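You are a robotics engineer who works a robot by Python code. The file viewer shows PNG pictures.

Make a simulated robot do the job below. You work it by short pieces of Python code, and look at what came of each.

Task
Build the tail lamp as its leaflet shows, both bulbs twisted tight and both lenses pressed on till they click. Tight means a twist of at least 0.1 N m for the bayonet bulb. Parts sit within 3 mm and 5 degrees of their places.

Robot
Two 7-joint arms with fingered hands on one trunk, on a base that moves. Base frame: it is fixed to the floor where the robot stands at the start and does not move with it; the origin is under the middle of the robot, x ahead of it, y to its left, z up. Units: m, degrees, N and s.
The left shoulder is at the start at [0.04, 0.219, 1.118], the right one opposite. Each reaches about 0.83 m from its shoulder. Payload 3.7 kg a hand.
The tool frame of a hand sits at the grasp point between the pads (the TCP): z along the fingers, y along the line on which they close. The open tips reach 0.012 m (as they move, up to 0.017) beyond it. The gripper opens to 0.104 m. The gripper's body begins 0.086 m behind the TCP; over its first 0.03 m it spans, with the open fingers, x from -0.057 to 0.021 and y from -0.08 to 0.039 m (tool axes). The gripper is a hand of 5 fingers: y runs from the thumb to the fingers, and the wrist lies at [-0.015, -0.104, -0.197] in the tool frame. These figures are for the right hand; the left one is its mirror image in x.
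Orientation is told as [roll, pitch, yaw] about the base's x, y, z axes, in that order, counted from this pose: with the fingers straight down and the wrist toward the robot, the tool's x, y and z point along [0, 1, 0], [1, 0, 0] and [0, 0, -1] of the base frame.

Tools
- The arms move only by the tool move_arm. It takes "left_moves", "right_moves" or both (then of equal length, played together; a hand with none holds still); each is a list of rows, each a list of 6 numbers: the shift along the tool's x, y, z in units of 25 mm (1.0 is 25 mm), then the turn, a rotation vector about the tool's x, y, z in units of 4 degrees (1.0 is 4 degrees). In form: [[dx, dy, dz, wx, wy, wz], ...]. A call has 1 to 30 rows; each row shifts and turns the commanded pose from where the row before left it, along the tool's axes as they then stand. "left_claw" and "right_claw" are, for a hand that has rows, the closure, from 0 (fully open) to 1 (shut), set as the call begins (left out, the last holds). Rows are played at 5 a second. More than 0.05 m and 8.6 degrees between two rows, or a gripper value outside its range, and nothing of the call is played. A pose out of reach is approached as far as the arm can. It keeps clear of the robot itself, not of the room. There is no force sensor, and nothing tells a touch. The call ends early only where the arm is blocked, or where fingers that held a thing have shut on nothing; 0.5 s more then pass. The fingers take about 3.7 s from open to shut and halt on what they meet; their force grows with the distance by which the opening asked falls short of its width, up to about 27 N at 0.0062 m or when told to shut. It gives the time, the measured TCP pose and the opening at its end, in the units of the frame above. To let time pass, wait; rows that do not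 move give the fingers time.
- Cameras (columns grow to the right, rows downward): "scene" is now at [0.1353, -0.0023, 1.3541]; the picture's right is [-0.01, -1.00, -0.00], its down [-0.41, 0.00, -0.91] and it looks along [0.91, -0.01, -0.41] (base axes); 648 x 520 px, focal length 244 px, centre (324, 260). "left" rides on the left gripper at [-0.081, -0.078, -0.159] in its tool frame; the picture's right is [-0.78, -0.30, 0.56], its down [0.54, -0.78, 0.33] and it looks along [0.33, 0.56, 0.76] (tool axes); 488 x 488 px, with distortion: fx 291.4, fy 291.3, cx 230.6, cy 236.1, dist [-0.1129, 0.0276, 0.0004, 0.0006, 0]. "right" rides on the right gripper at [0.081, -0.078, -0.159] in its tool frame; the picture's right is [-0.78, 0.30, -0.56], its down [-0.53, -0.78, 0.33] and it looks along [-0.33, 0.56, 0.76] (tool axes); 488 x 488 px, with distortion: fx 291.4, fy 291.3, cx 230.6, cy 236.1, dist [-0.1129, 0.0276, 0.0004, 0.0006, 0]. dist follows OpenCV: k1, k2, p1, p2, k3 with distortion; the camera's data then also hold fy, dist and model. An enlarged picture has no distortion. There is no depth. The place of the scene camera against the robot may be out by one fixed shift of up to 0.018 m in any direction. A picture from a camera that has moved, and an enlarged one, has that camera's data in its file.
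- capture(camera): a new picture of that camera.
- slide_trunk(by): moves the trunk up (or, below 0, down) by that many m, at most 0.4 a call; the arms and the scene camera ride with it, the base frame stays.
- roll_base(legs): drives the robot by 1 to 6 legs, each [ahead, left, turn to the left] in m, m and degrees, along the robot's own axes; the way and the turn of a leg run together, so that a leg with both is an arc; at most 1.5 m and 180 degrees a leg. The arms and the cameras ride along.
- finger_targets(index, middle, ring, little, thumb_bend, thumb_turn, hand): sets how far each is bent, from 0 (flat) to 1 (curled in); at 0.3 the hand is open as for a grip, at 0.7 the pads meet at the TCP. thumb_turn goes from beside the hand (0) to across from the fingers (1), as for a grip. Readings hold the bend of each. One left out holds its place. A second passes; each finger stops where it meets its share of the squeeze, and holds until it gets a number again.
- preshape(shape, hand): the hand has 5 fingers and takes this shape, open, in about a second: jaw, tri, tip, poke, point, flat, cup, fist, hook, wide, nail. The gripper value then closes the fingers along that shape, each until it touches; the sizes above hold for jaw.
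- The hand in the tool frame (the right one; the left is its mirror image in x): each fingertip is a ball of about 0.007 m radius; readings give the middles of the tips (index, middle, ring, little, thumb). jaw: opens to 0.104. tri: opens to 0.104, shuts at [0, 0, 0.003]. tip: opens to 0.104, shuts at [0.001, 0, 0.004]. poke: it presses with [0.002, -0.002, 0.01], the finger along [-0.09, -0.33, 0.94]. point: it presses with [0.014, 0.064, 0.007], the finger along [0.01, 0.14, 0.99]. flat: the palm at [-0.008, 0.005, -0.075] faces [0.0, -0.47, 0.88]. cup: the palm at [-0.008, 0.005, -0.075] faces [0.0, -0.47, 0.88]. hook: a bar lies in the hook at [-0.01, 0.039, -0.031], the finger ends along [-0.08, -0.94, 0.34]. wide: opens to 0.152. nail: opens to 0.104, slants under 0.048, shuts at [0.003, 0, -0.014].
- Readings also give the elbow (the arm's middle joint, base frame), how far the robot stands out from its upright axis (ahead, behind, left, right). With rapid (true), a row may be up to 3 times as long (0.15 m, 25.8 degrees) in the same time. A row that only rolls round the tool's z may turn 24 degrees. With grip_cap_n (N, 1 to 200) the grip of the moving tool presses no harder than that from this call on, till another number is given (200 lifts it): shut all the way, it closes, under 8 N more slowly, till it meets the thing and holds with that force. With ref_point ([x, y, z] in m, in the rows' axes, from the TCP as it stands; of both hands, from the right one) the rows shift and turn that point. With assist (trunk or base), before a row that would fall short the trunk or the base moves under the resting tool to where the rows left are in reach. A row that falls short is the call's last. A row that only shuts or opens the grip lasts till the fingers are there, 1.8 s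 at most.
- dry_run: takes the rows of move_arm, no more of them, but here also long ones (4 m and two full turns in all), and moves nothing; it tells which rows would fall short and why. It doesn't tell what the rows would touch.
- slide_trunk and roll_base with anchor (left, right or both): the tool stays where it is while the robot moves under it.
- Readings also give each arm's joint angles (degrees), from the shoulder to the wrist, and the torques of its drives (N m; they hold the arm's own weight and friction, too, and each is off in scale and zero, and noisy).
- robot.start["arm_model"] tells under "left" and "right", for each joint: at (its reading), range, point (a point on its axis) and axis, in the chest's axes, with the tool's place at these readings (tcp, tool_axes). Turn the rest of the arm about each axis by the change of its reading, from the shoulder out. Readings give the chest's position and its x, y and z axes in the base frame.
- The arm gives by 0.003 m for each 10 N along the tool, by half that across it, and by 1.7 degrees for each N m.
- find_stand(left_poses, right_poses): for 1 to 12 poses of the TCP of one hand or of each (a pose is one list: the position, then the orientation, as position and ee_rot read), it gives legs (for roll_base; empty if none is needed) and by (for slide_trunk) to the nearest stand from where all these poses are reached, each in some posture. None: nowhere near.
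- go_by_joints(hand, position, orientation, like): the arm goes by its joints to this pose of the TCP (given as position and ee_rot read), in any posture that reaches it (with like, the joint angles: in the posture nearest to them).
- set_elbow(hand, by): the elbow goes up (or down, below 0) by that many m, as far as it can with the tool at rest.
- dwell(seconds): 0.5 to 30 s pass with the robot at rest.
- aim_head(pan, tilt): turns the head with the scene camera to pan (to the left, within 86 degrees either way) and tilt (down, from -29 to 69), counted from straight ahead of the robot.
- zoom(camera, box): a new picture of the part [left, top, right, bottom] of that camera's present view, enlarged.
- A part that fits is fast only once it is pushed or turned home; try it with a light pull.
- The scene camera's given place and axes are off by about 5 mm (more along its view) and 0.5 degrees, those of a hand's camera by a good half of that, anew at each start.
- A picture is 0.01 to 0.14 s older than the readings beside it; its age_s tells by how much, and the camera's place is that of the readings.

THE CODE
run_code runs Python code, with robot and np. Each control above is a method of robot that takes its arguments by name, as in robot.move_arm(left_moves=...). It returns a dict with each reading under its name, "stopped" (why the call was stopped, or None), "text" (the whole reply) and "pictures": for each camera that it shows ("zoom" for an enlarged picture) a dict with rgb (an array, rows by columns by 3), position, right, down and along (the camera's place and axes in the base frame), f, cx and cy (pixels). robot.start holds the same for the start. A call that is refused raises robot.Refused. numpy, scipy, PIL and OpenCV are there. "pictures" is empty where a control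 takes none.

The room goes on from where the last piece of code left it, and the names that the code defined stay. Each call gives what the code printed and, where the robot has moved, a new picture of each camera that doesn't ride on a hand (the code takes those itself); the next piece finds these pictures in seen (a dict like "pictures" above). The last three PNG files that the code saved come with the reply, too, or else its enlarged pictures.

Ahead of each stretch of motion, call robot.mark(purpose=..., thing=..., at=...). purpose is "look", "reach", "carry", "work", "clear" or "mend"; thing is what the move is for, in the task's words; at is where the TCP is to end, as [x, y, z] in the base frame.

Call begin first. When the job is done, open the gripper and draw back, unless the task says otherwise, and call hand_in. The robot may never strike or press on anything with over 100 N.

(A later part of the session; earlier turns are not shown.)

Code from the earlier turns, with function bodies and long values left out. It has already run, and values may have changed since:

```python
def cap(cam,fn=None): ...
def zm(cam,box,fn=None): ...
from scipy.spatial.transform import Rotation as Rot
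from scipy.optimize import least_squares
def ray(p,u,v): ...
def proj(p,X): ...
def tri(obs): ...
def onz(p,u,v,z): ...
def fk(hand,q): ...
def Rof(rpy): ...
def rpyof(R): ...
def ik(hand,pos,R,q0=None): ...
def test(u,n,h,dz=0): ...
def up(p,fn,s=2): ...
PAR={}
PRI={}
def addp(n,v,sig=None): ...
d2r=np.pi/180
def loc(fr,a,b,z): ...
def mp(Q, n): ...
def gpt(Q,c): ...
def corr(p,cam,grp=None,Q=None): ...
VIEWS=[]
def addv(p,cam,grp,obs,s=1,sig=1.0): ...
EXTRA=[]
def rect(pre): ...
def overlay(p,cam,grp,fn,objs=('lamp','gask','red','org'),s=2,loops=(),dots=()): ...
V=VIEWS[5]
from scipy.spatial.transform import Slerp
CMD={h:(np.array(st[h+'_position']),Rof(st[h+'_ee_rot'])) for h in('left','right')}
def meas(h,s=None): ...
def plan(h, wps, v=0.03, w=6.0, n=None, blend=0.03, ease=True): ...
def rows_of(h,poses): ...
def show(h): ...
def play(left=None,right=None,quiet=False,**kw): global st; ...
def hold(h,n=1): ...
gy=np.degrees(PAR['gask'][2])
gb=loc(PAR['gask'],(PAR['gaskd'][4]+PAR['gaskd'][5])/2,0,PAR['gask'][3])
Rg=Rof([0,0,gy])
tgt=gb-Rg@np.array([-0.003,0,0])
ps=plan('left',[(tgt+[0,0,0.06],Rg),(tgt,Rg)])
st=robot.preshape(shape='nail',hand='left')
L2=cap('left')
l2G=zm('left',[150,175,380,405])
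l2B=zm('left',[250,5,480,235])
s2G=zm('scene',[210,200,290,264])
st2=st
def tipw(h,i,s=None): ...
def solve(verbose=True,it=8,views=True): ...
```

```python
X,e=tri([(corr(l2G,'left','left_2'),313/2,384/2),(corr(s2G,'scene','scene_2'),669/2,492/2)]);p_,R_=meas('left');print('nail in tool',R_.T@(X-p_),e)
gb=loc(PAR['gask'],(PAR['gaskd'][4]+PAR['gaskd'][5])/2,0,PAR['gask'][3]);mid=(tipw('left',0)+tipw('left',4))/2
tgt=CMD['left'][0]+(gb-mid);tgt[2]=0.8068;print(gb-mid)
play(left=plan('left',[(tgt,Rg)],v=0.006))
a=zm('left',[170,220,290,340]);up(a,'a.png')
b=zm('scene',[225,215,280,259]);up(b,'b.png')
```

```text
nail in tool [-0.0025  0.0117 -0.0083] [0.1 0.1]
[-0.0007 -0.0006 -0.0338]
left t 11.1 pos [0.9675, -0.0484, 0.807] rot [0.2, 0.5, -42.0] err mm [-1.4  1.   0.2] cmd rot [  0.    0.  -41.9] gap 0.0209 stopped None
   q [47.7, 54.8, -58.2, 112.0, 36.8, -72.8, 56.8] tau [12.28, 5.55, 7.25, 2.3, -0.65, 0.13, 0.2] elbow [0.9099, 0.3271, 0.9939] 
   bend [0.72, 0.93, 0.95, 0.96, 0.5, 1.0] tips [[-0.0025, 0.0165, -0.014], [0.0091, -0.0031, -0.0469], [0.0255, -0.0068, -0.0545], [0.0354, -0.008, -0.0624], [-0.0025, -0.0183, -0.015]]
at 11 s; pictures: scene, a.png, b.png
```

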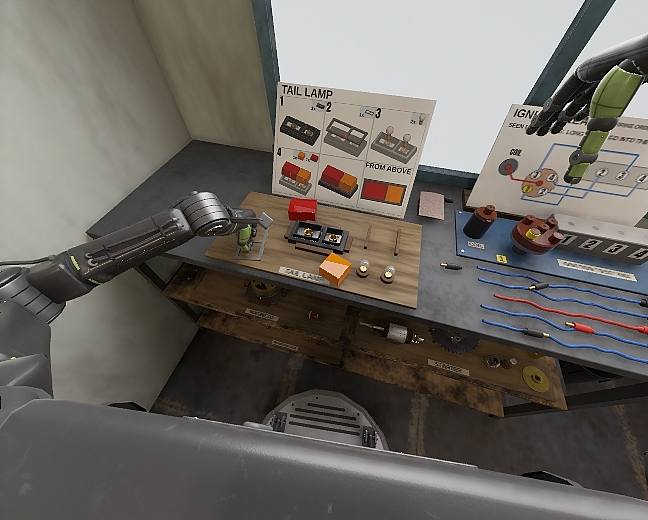

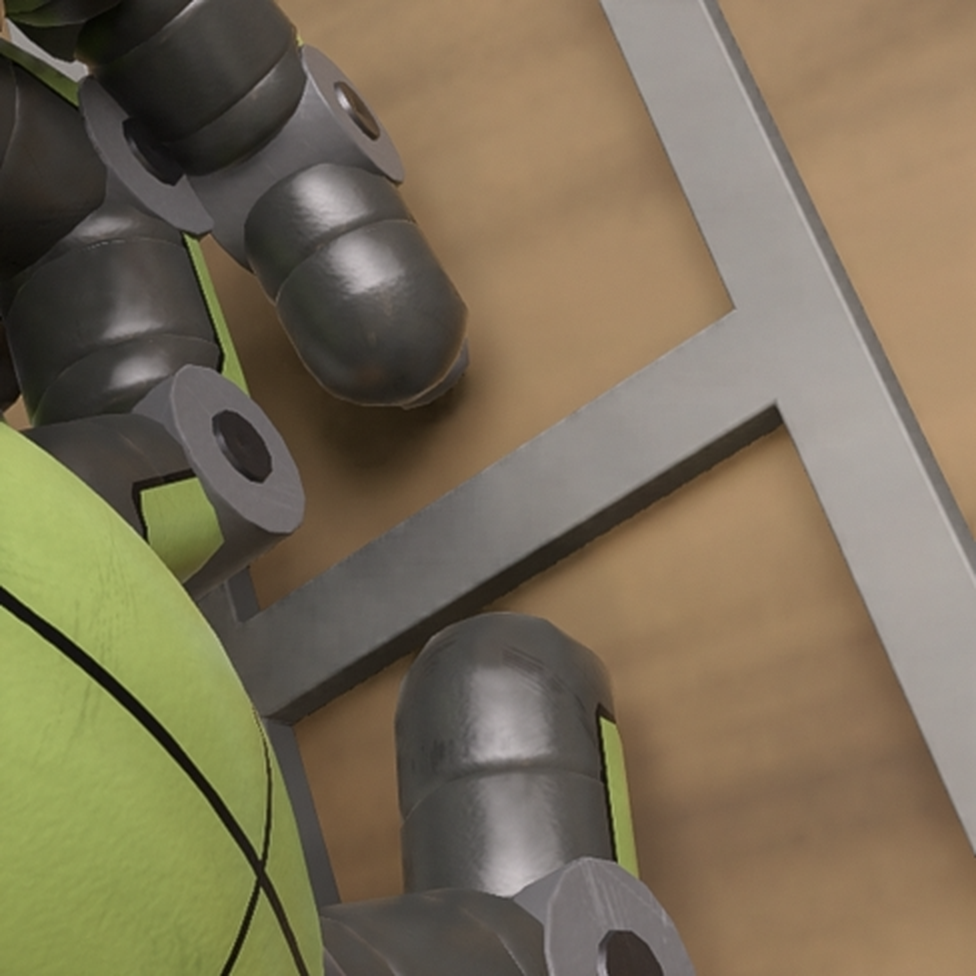

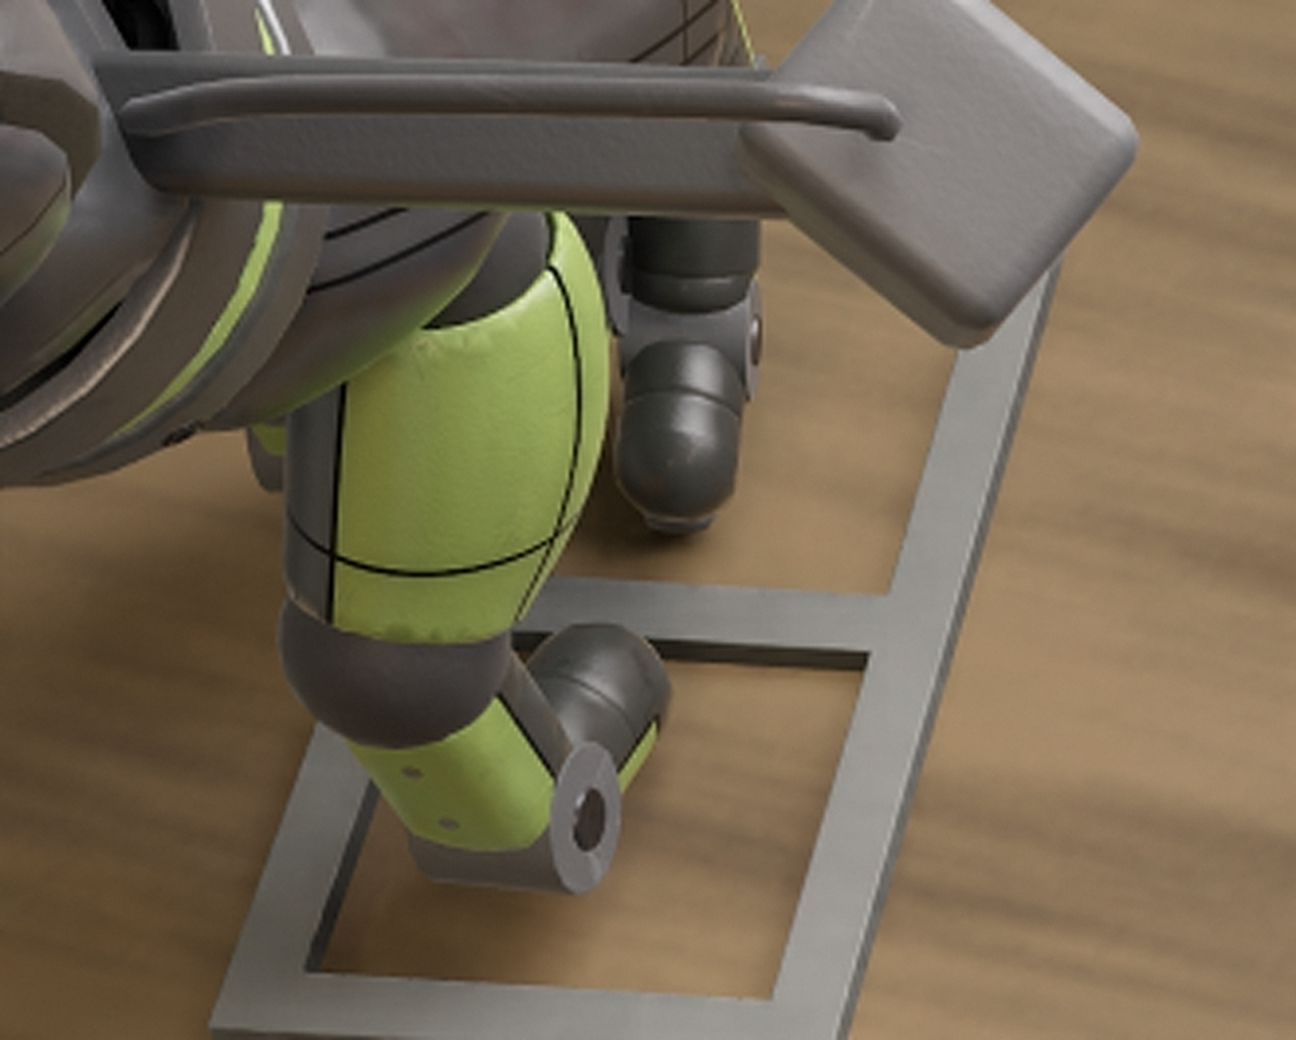

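```python
def rel(h,d,n=2,R=None): return plan(h,[(CMD[h][0]+np.array(d),CMD[h][1] if R is None else R)],n=n,ease=False,blend=0)
play(left=rel('left',[0,0,-0.003]))
a=zm('left',[170,220,290,340]);up(a,'a.png',1)
b=zm('scene',[225,215,280,259]);up(b,'b.png',1)
```

```text
left t 11.7 pos [0.9691, -0.0484, 0.8055] rot [0.3, 0.3, -42.0] err mm [0.2 1.  1.7] cmd rot [  0.    0.  -41.9] gap 0.0209 stopped None
   q [47.4, 54.6, -58.3, 111.6, 36.5, -72.4, 56.8] tau [12.12, 5.84, 7.17, 2.24, -0.61, 0.09, 0.19] elbow [0.9093, 0.3233, 0.991] 
   bend [0.72, 0.93, 0.95, 0.96, 0.5, 1.0] tips [[-0.0025, 0.0165, -0.014], [0.0091, -0.0031, -0.0469], [0.0255, -0.0068, -0.0545], [0.0354, -0.008, -0.0624], [-0.0025, -0.0183, -0.015]]
at 12 s; pictures: scene, a.png, b.png
```

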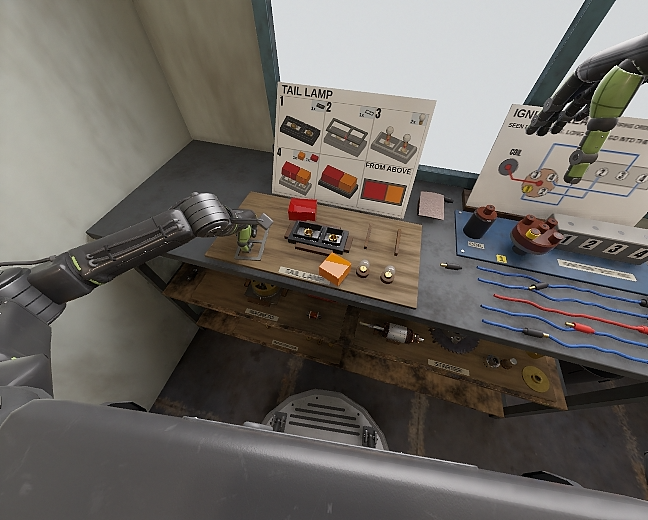

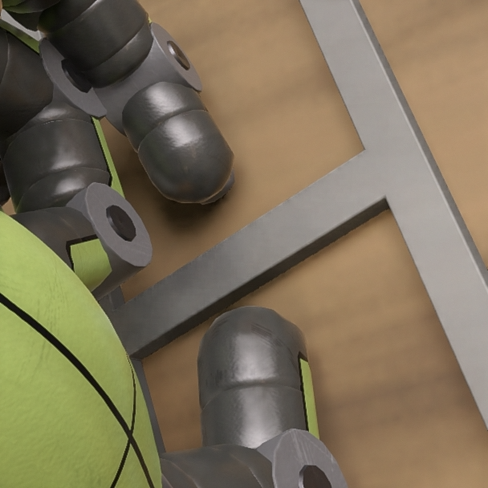

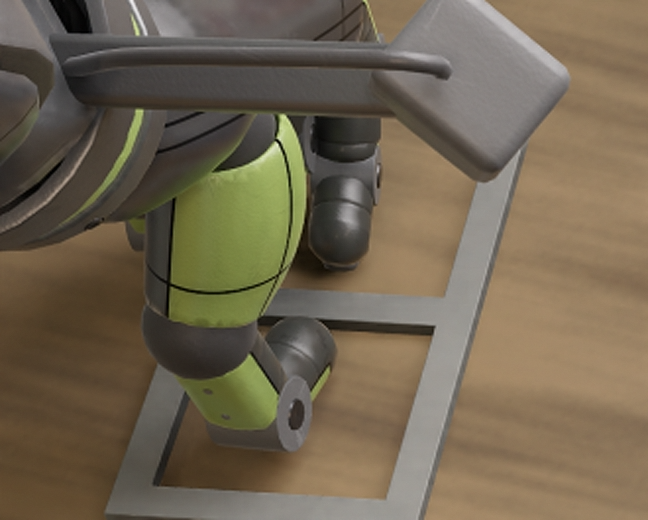

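```python
play(left=rel('left',[0,0,-0.0015],n=1))
a=zm('left',[170,220,290,340]);up(a,'a.png',1)
```

```text
left t 12.3 pos [0.9693, -0.0484, 0.8052] rot [0.2, 0.2, -42.0] err mm [0.4 1.  2.9] cmd rot [  0.    0.  -41.9] gap 0.0212 stopped None
   q [47.3, 54.7, -58.2, 111.6, 36.4, -72.1, 56.8] tau [11.05, 6.61, 6.15, 1.66, -0.34, -0.22, 0.11] elbow [0.9063, 0.3255, 0.9925] 
   bend [0.72, 0.93, 0.95, 0.96, 0.5, 1.0] tips [[-0.0025, 0.0165, -0.014], [0.0091, -0.0031, -0.0469], [0.0255, -0.0068, -0.0545], [0.0354, -0.008, -0.0624], [-0.0025, -0.0183, -0.015]]
at 12 s; pictures: scene, a.png
```

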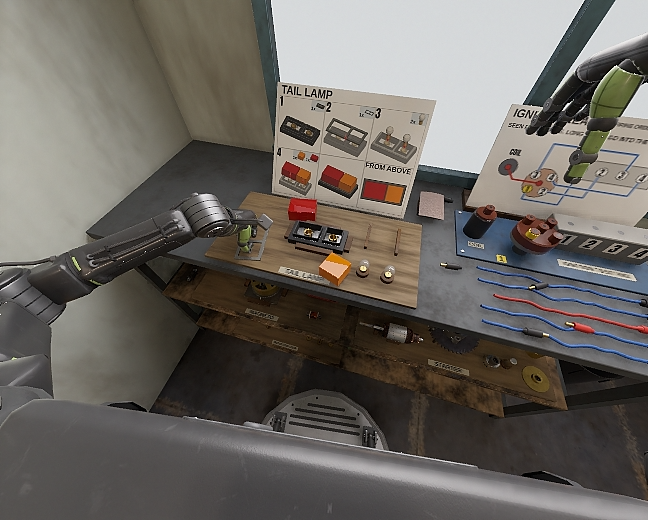

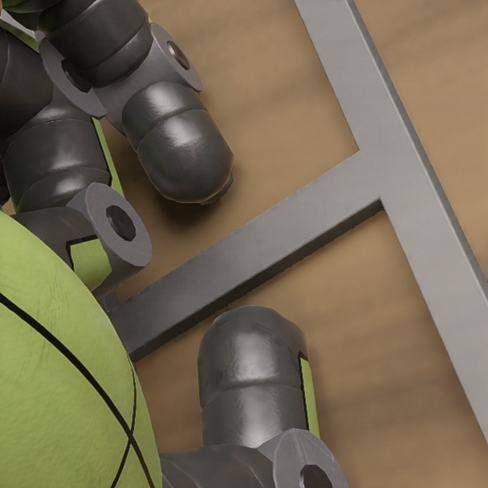

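```python
play(left=hold('left',1),left_claw=1.0,grip_cap_n=5)
a=zm('left',[170,220,290,340]);up(a,'a.png',2)
b=zm('scene',[215,205,290,265]);up(b,'b.png',1)
```

```text
left t 14.2 pos [0.9692, -0.0484, 0.8053] rot [0.1, 0.0, -42.0] err mm [0.3 1.  3. ] cmd rot [  0.    0.  -41.9] gap 0.0049 stopped None
   q [47.2, 54.7, -58.2, 111.6, 36.2, -72.0, 56.8] tau [11.1, 5.97, 6.09, 1.63, -0.45, -0.06, 0.15] elbow [0.9063, 0.3255, 0.9925] 
   bend [0.76, 0.97, 0.99, 1.0, 0.5, 1.0] tips [[-0.0044, 0.0062, -0.0141], [0.008, -0.0041, -0.0534], [0.0249, -0.0071, -0.0622], [0.0363, -0.008, -0.0668], [-0.0038, -0.0129, -0.0145]]
at 14 s; pictures: scene, a.png, b.png
```

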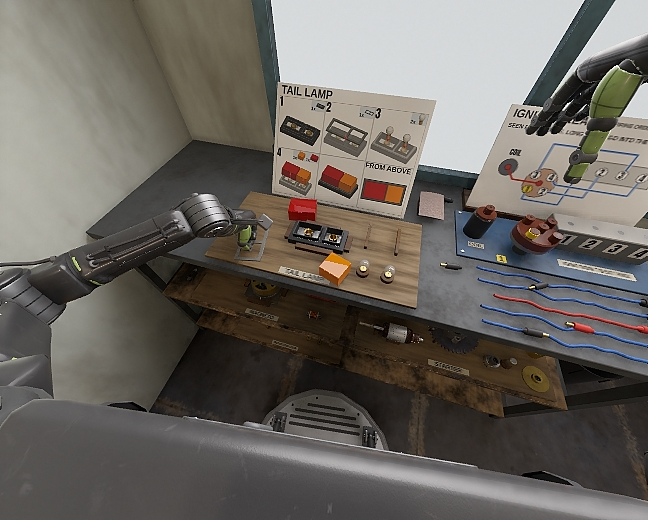

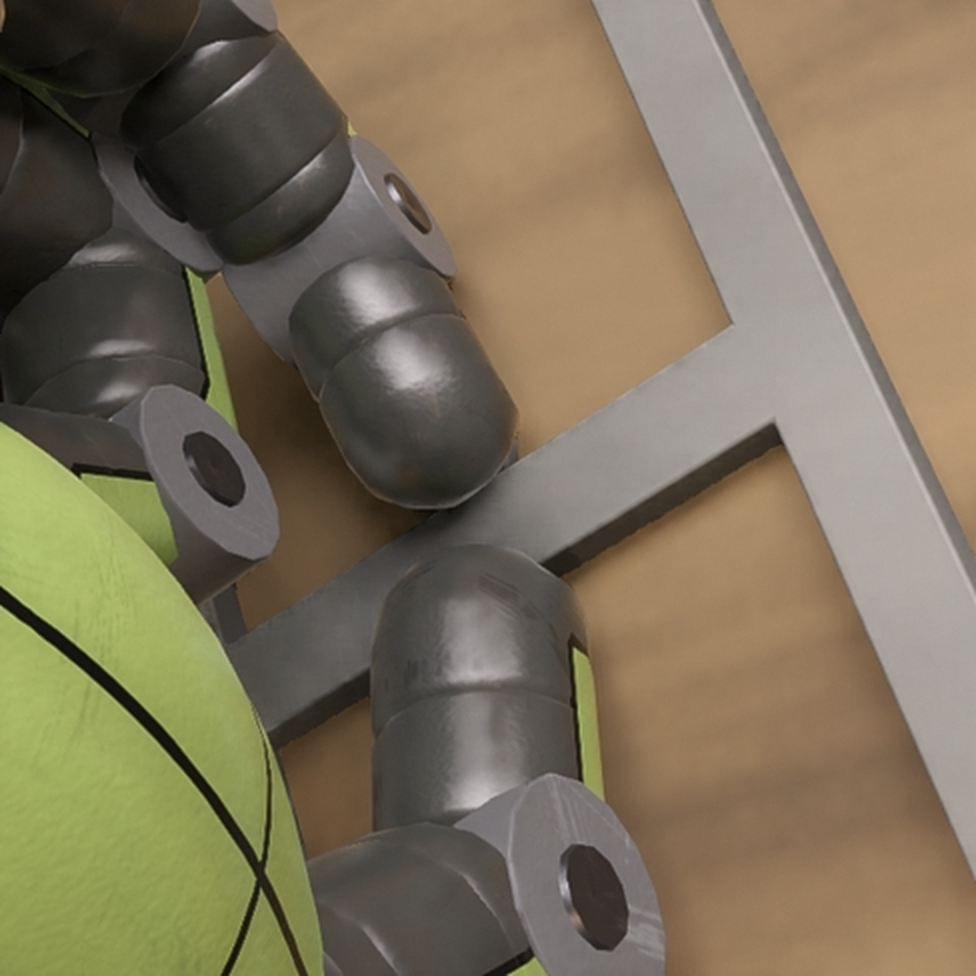

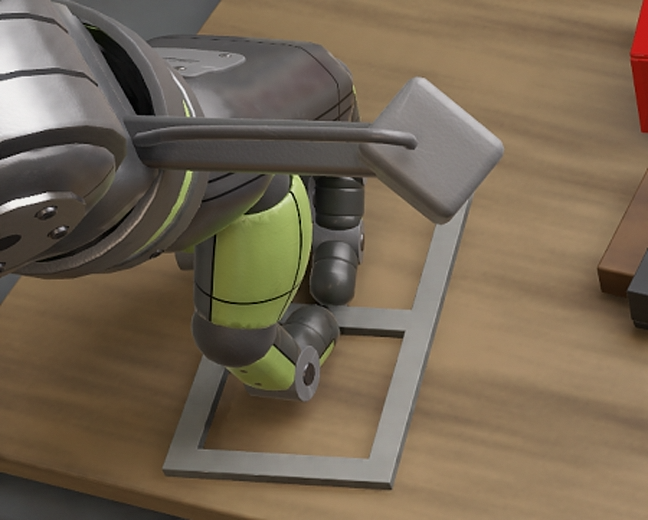

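```python
lb=loc(PAR['lamp'],-0.011,0,PAR['lampz'][1])
robot.mark(purpose="carry",thing="gasket",at=[float(lb[0]),float(lb[1]),0.836])
play(left=rel('left',[0,0,0.064],n=8))
a=zm('left',[140,150,400,410]);up(a,'a.png',2)
b=zm('scene',[195,190,285,262]);up(b,'b.png',1)
ly=np.degrees(PAR['lamp'][2]);Rl=Rof([0,0,ly]);tgt=lb-Rl@np.array([-0.003,-0.003,0]);tgt[2]=0.848
ps=plan('left',[(np.r_[tgt[:2],0.872],Rl),(tgt,Rl)],v=0.012,w=5,blend=0.008)
print(len(ps),robot.dry_run(left_moves=rows_of('left',ps))['text'][:600])
```

```text
left t 15.9 pos [0.9693, -0.0485, 0.8573] rot [0.1, 0.1, -42.0] err mm [ 0.4  0.9 -9. ] cmd rot [  0.    0.  -41.9] gap 0.0 stopped stopped in row 7 (left hand): the held thing left the tool; the commanded pose is now the measured one
   q [53.0, 55.9, -56.4, 114.7, 42.3, -78.0, 55.6] tau [12.13, 5.67, 6.99, 1.97, -0.46, 0.17, 0.2] elbow [0.9158, 0.3225, 1.0109] 
   bend [0.77, 1.0, 1.0, 1.0, 1.0, 1.0] tips [[-0.0046, 0.0016, -0.0152], [0.0081, -0.0026, -0.0562], [0.025, -0.0058, -0.0633], [0.0373, -0.0064, -0.0692], [-0.0032, -0.0086, -0.0149]]
22 every row is in reach
left fingertips at the last pose, as now bent (base frame): [[0.86, -0.198, 0.852], [0.848, -0.191, 0.894], [0.837, -0.178, 0.901], [0.829, -0.169, 0.906], [0.85, -0.203, 0.853]]
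at 16 s; pictures: scene, a.png, b.png
```

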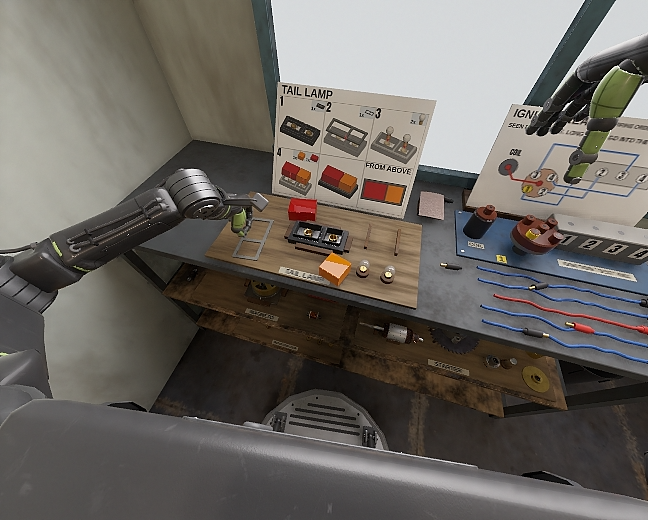

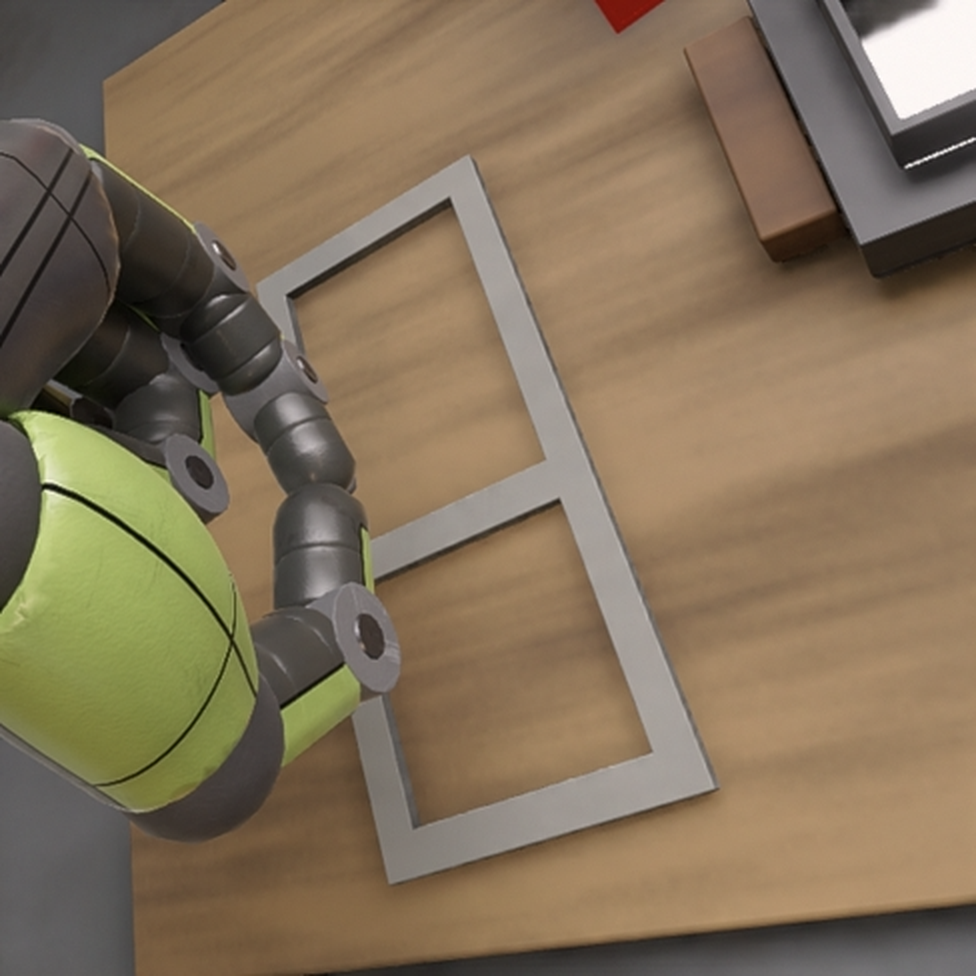

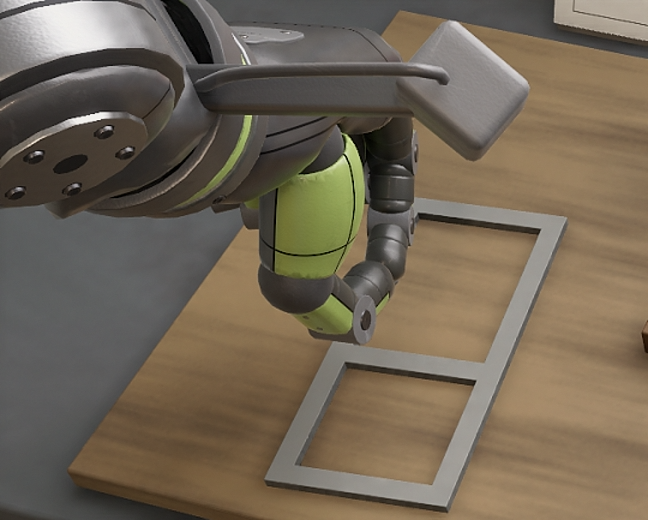

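```python
CMD['left']=meas('left')
l3,s3=a,b
def fitflat(obs,model,x0,z):
    # obs: list of (corrected pic, name,u,v)
    def f(x): return np.concatenate([proj(q,loc(x,*model(n),z))[0]-[u,v] for q,n,u,v in obs])
    s=least_squares(f,x0,x_scale=1e-3);return s.x,s.fun.round(1)
ql,qs=corr(l3,'left'),corr(s3,'scene')
ol=[(ql,n,u/2,v/2) for n,(u,v) in {'fl':(390,884),'fr':(715,788),'4l':(414,827),'4r':(652,751),'3r':(560,497),'2r':(547,459),'1r':(449,196),'br':(468,154),'1l':(286,293)}.items()]
os_=[(qs,n,u,v) for n,(u,v) in {'fl':(264,478),'fr':(447,505),'br':(567,217),'3r':(476,380)}.items()]
gm=lambda n:gpt(PAR,n)
G,e=fitflat(ol,gm,PAR['gask'][:3],PAR['gask'][3]);print(G,np.degrees(G[2]),e);print(fitflat(os_,gm,PAR['gask'][:3],PAR['gask'][3]))
ua=np.array([np.cos(PAR['lamp'][2]),np.sin(PAR['lamp'][2]),0]);na=np.array([ua[1],-ua[0],0])
zb=PAR['zb'][0]
for n,q,u,v in[('edge',ql,975/2,903/2),('edge',ql,400/2,966/2),('corner',qs,68,470),('edge',qs,250,519)]:
    X=onz(q,u,v,zb);print(n,X,X@ua,X@na)
X=onz(qs,68,470,zb)
for t in(.008,.010,.012):print(t,proj(qs,X-[0,0,t]))
for n in('fl','fr'):X=loc(G,*gm(n),zb);print(n,X@ua,X@na)
print('bench edge',[onz(corr(L2,'left'),u/2,v/2,zb-0.01)@na for u,v in[(400,876),(900,836)]])
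gy=np.degrees(G[2]);Rg=Rof([0,0,gy-90]);gp_=loc(G,-0.048,0,0.85)
ps=plan('left',[(gp_,Rg)])
print(gp_,len(ps),robot.dry_run(left_moves=rows_of('left',ps+[(gp_+[0,0,-.02],Rg),(gp_+[0,0,-.026]-0.065*na,Rg)]))['text'][:600])
def ikw(h,pos,R):
    C=np.array(st['chest axes']).T;c=np.array(st['chest position'])
    q,e,mg=ik(h,C.T@(pos-c),C.T@R,st[h+'_joint angles']);el=C@fk(h,q)[2][3]+c;return q.round(0),round(e,1),round(mg),np.array([el@ua,el@na,el[2]])
print(ikw('left',gp_+[0,0,-.026]-0.065*na,Rg),'shelf corner',np.array([.7211,.4378,0])@np.c_[ua,na])
```

```text
[ 0.9751 -0.0581 -0.8368] -47.94474568844621 [ 0.1 -0.5 -0.2 -0.7 -0.1 -0.1  0.2 -0.1 -0.   0.2 -0.4  0.4  0.6  0.4  0.7  0.5 -0.   0.8]
(array([ 0.9768, -0.0584, -0.8363]), array([ 0.1,  0.4, -0.6,  0.3, -0.1, -0.1,  0.6, -0.6]))
edge [ 0.8629 -0.0287  0.8131] 0.6801167262081961 0.5318034318214472
edge [0.945  0.0313 0.8131] 0.7818762549486807 0.531695646929723
corner [1.0022 0.0718 0.8131] 0.851868479217171 0.5327480689746724
edge [0.9421 0.0298 0.8131] 0.778617809267781 0.5312956365932257
0.008 [[ 76.5678 483.4146]]
0.01 [[ 78.6828 486.726 ]]
0.012 [[ 80.7871 490.0208]]
fl 0.7796017955555838 0.5458772330572151
fr 0.7123076010772903 0.55287724521794
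bench edge [np.float64(0.5195954438990296), np.float64(0.5180595760449759)]
[ 0.943  -0.0225  0.85  ] 20 every row is in reach
left fingertips at the last pose, as now bent (base frame): [[0.899, 0.033, 0.837], [0.912, 0.027, 0.88], [0.925, 0.015, 0.887], [0.933, 0.007, 0.892], [0.909, 0.039, 0.839]]
(array([ 52.,  65., -60., 101., 108., -71., -67.]), np.float64(0.0), 43, array([0.9534, 0.2374, 1.0361])) shelf corner [0.8406 0.0714]
at 16 s; pictures: scene
```

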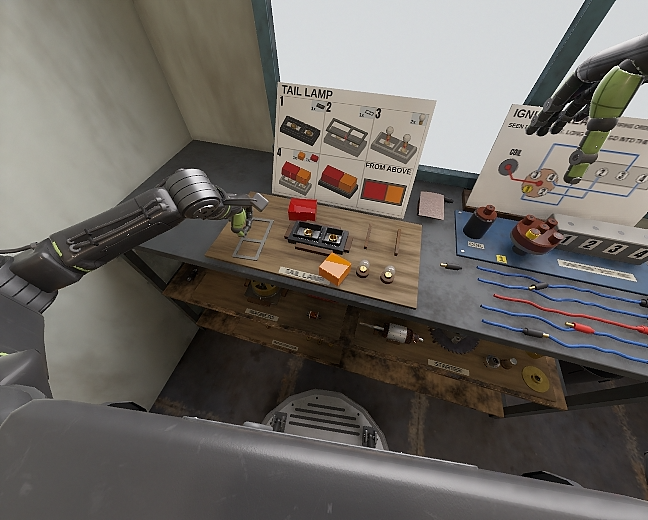

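```python
gp_=loc(G,-0.050,0,0.841)
robot.mark(purpose="mend",thing="gasket",at=[float(gp_[0]),float(gp_[1]),0.83])
st=robot.preshape(shape='tri',hand='left')
play(left=plan('left',[(gp_,Rg)],w=6.3),left_claw=0.24,grip_cap_n=10)
a=cap('left');up(a,'a.png',2)
b=zm('scene',[195,195,295,275]);up(b,'b.png',1)
for i in(0,1,4):
    X=tipw('left',i);print(Rot.from_euler('z',-G[2]).apply(X-np.r_[G[:2],0]))
```

```text
left t 21.2 pos [0.9412, -0.0205, 0.8403] rot [0.0, 0.2, -137.9] err mm [-0.4  0.5 -0.7] cmd rot [   0.     0.  -137.9] gap 0.0793 stopped None
   q [56.8, 54.4, -55.8, 87.7, 104.7, -79.9, -67.1] tau [13.41, 5.18, 6.99, 1.86, 0.63, 0.05, 0.23] elbow [0.9215, 0.3104, 1.0199] 
   bend [0.4, 0.4, 0.95, 0.96, 0.39, 0.99] tips [[-0.0091, 0.0456, 0.0042], [0.0094, 0.0467, 0.0038], [0.0253, -0.0068, -0.0546], [0.0361, -0.009, -0.0615], [0.0, -0.0467, 0.0032]]
[-0.0597 -0.0456  0.8359]
[-0.0412 -0.0467  0.8363]
[-0.0507  0.0467  0.8373]
at 21 s; pictures: scene, a.png, b.png
```

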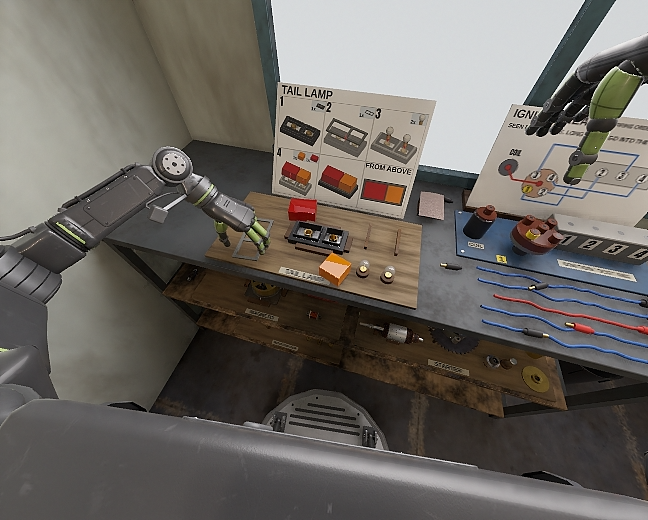

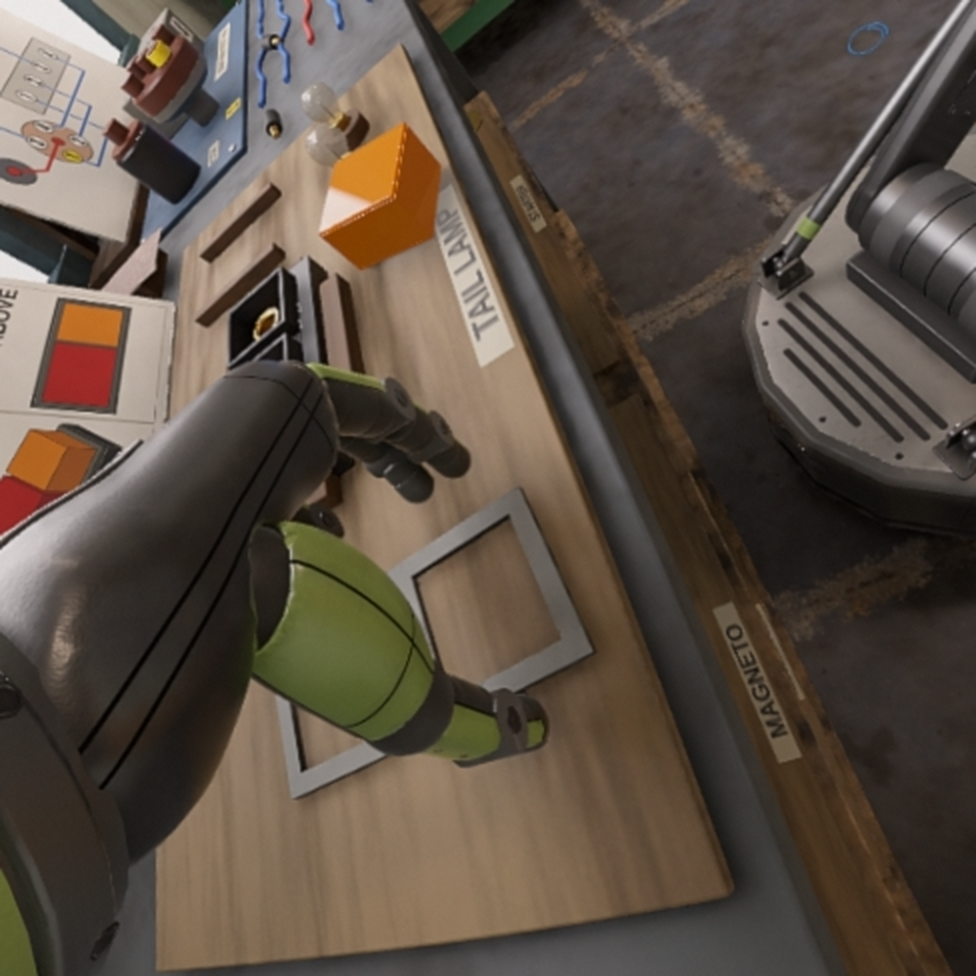

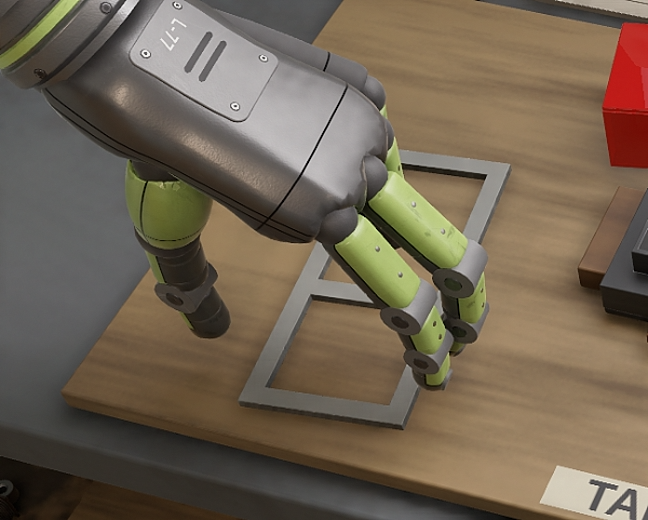

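```python
l4=zm('left',[120,170,360,410]);up(l4,'a.png')
l4b=zm('left',[95,25,255,185]);up(l4b,'b.png')
play(left=plan('left',[(np.r_[gp_[:2],0.8243],Rg)],v=0.006))
play(left=hold('left',1),left_claw=0.41,grip_cap_n=4)
b=zm('scene',[195,205,295,285]);up(b,'c.png',1)
```

```text
left t 22.8 pos [0.9419, -0.0202, 0.8242] rot [0.0, 0.1, -137.8] err mm [ 0.3  0.8 -0.1] cmd rot [   0.     0.  -137.9] gap 0.0792 stopped None
   q [55.1, 54.0, -56.0, 86.8, 104.0, -78.4, -68.5] tau [12.58, 5.93, 6.82, 1.85, 0.58, -0.24, 0.19] elbow [0.9182, 0.3109, 1.0128] 
   bend [0.4, 0.4, 0.95, 0.96, 0.39, 0.99] tips [[-0.0091, 0.0456, 0.0042], [0.0091, 0.0465, 0.0038], [0.0253, -0.0068, -0.0546], [0.0361, -0.009, -0.0615], [0.0, -0.0467, 0.0032]]
left t 24.1 pos [0.9415, -0.0199, 0.8244] rot [-0.1, 0.2, -137.8] err mm [-0.1  1.1  0.1] cmd rot [   0.     0.  -137.9] gap 0.0616 stopped None
   q [55.1, 54.0, -56.0, 86.9, 104.0, -78.5, -68.4] tau [13.49, 5.68, 6.54, 1.67, 0.34, -0.2, 0.17] elbow [0.9182, 0.3109, 1.0128] 
   bend [0.47, 0.47, 0.98, 0.99, 0.46, 1.0] tips [[-0.01, 0.0371, 0.0043], [0.0095, 0.0371, 0.0041], [0.0254, -0.0072, -0.0599], [0.0358, -0.008, -0.0661], [-0.0005, -0.039, 0.003]]
at 24 s; pictures: scene, a.png, b.png, c.png
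```

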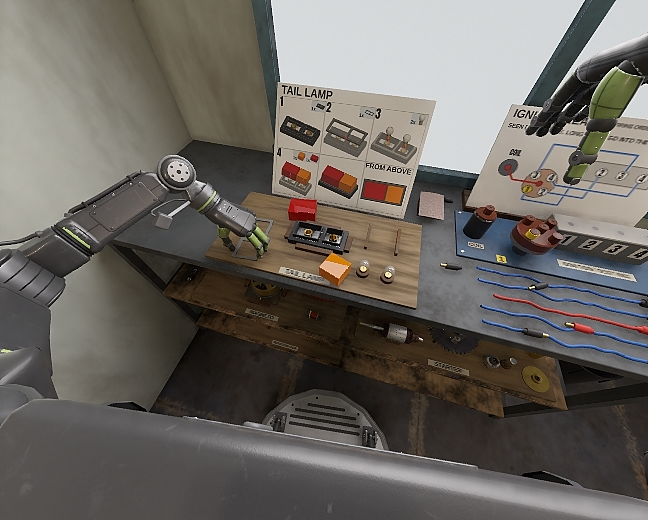

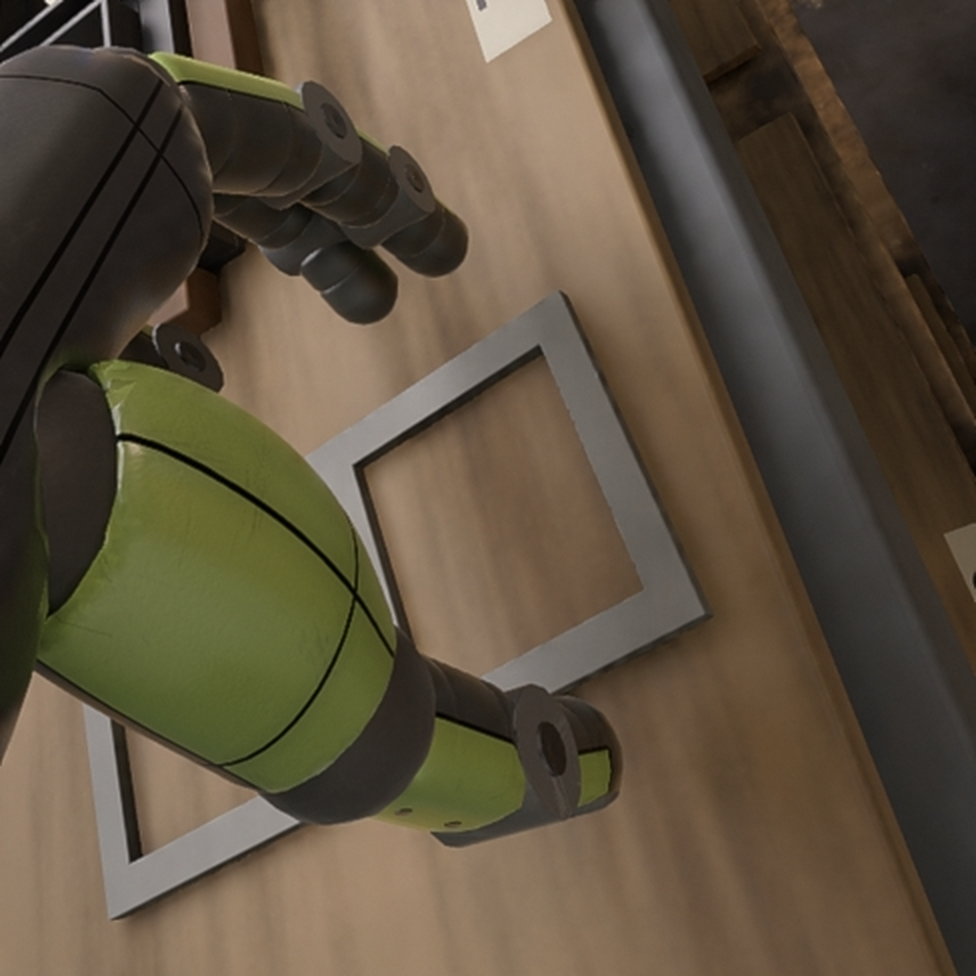

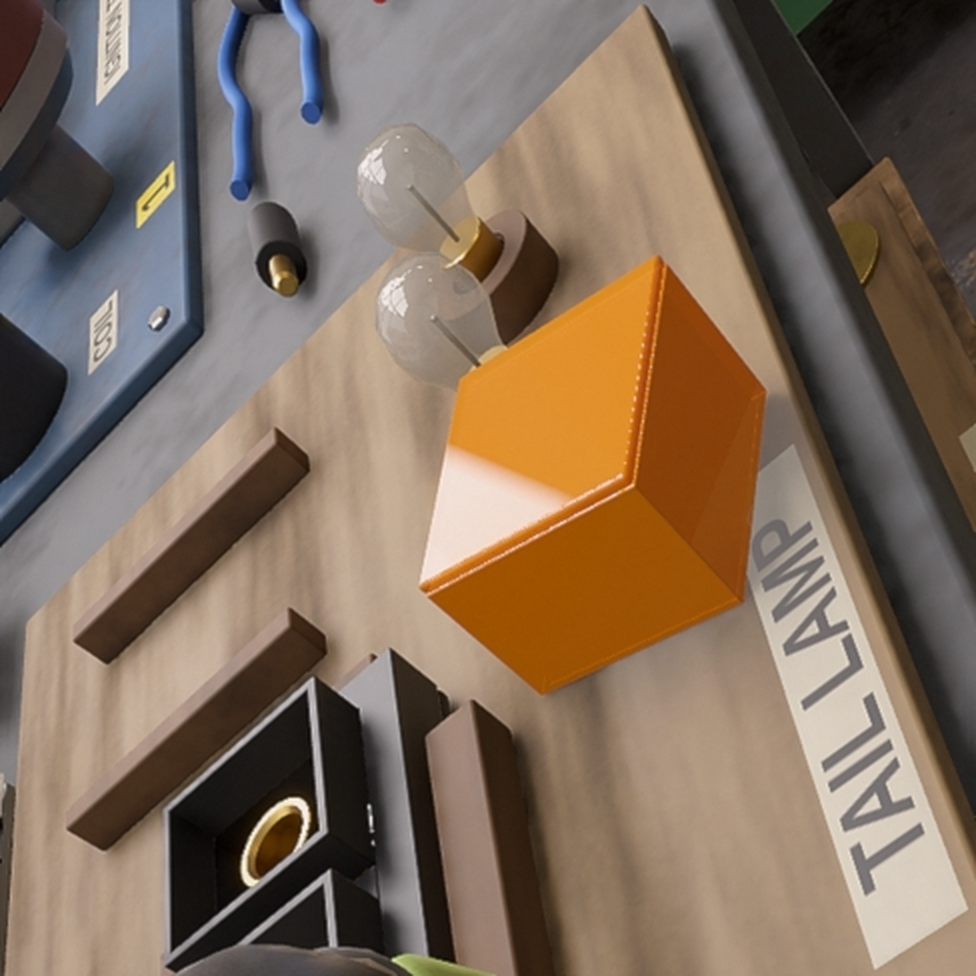

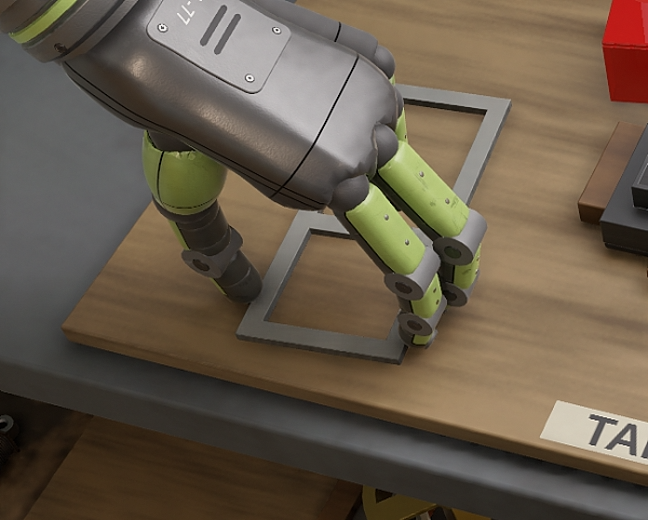

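```python
Rg=Rof([0,-0.9,gy-90]);p0=CMD['left'][0]+[0,0,-0.0005]
tgt=p0-0.064*na
robot.mark(purpose="mend",thing="gasket",at=[float(x) for x in tgt])
play(left=plan('left',[(p0,Rg),(tgt,Rg)],v=0.007,w=1.5,blend=0.002))
a=zm('left',[120,170,360,410]);up(a,'a.png')
b=zm('scene',[185,215,295,303]);up(b,'b.png',1)
print([ (round(tipw('left',i)@na,4),round(tipw('left',i)[2],4)) for i in(0,1,4)])
```

```text
left t 27.2 pos [0.9024, 0.032, 0.822] rot [0.0, -0.6, -137.8] err mm [-1.5  1.3 -1.8] cmd rot [   0.    -0.9 -137.9] gap 0.0598 stopped None
   q [47.1, 65.0, -53.7, 101.9, 106.8, -72.6, -66.3] tau [11.29, 7.07, 7.13, 1.62, 0.72, -0.13, 0.16] elbow [0.907, 0.3702, 1.0235] 
   bend [0.47, 0.47, 0.96, 0.97, 0.48, 1.0] tips [[-0.01, 0.0371, 0.0043], [0.0086, 0.0373, 0.0032], [0.0246, -0.0064, -0.057], [0.0365, -0.0076, -0.0629], [-0.0005, -0.039, 0.003]]
[(np.float64(0.5), np.float64(0.8181)), (np.float64(0.5186), np.float64(0.8192)), (np.float64(0.5014), np.float64(0.8186))]
at 27 s; pictures: scene, a.png, b.png
```

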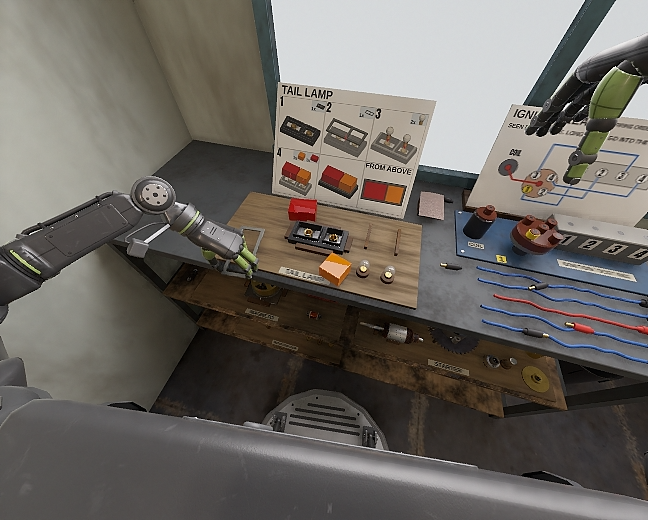

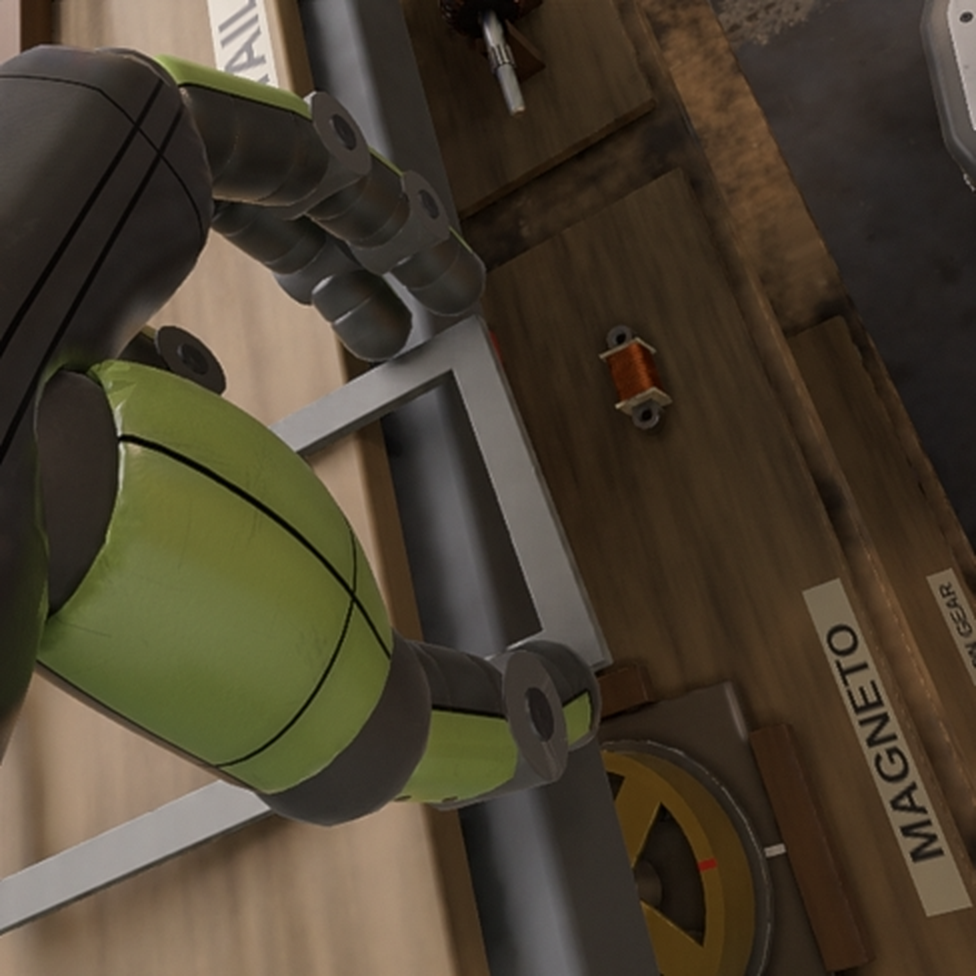

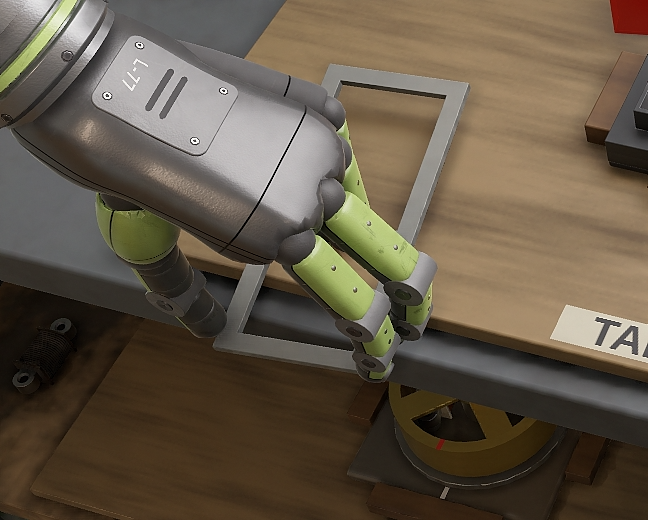

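```python
play(left=hold('left',1),left_claw=0.26)
l5=zm('left',[90,160,360,430]);up(l5,'a.png')
s5=zm('scene',[185,215,295,303]);up(s5,'b.png',2)
```

```text
left t 28.1 pos [0.9024, 0.0316, 0.8221] rot [0.0, -0.6, -137.8] err mm [-1.5  0.9 -1.7] cmd rot [   0.    -0.9 -137.9] gap 0.0758 stopped None
   q [47.1, 65.0, -53.7, 101.8, 106.8, -72.6, -66.4] tau [11.0, 7.3, 7.3, 1.84, 0.7, -0.03, 0.17] elbow [0.907, 0.3702, 1.0235] 
   bend [0.41, 0.41, 0.95, 0.96, 0.41, 0.99] tips [[-0.0084, 0.0448, 0.0031], [0.009, 0.0451, 0.003], [0.0247, -0.0073, -0.0553], [0.0373, -0.0078, -0.0619], [-0.0002, -0.0467, 0.0029]]
at 28 s; pictures: scene, a.png, b.png
```

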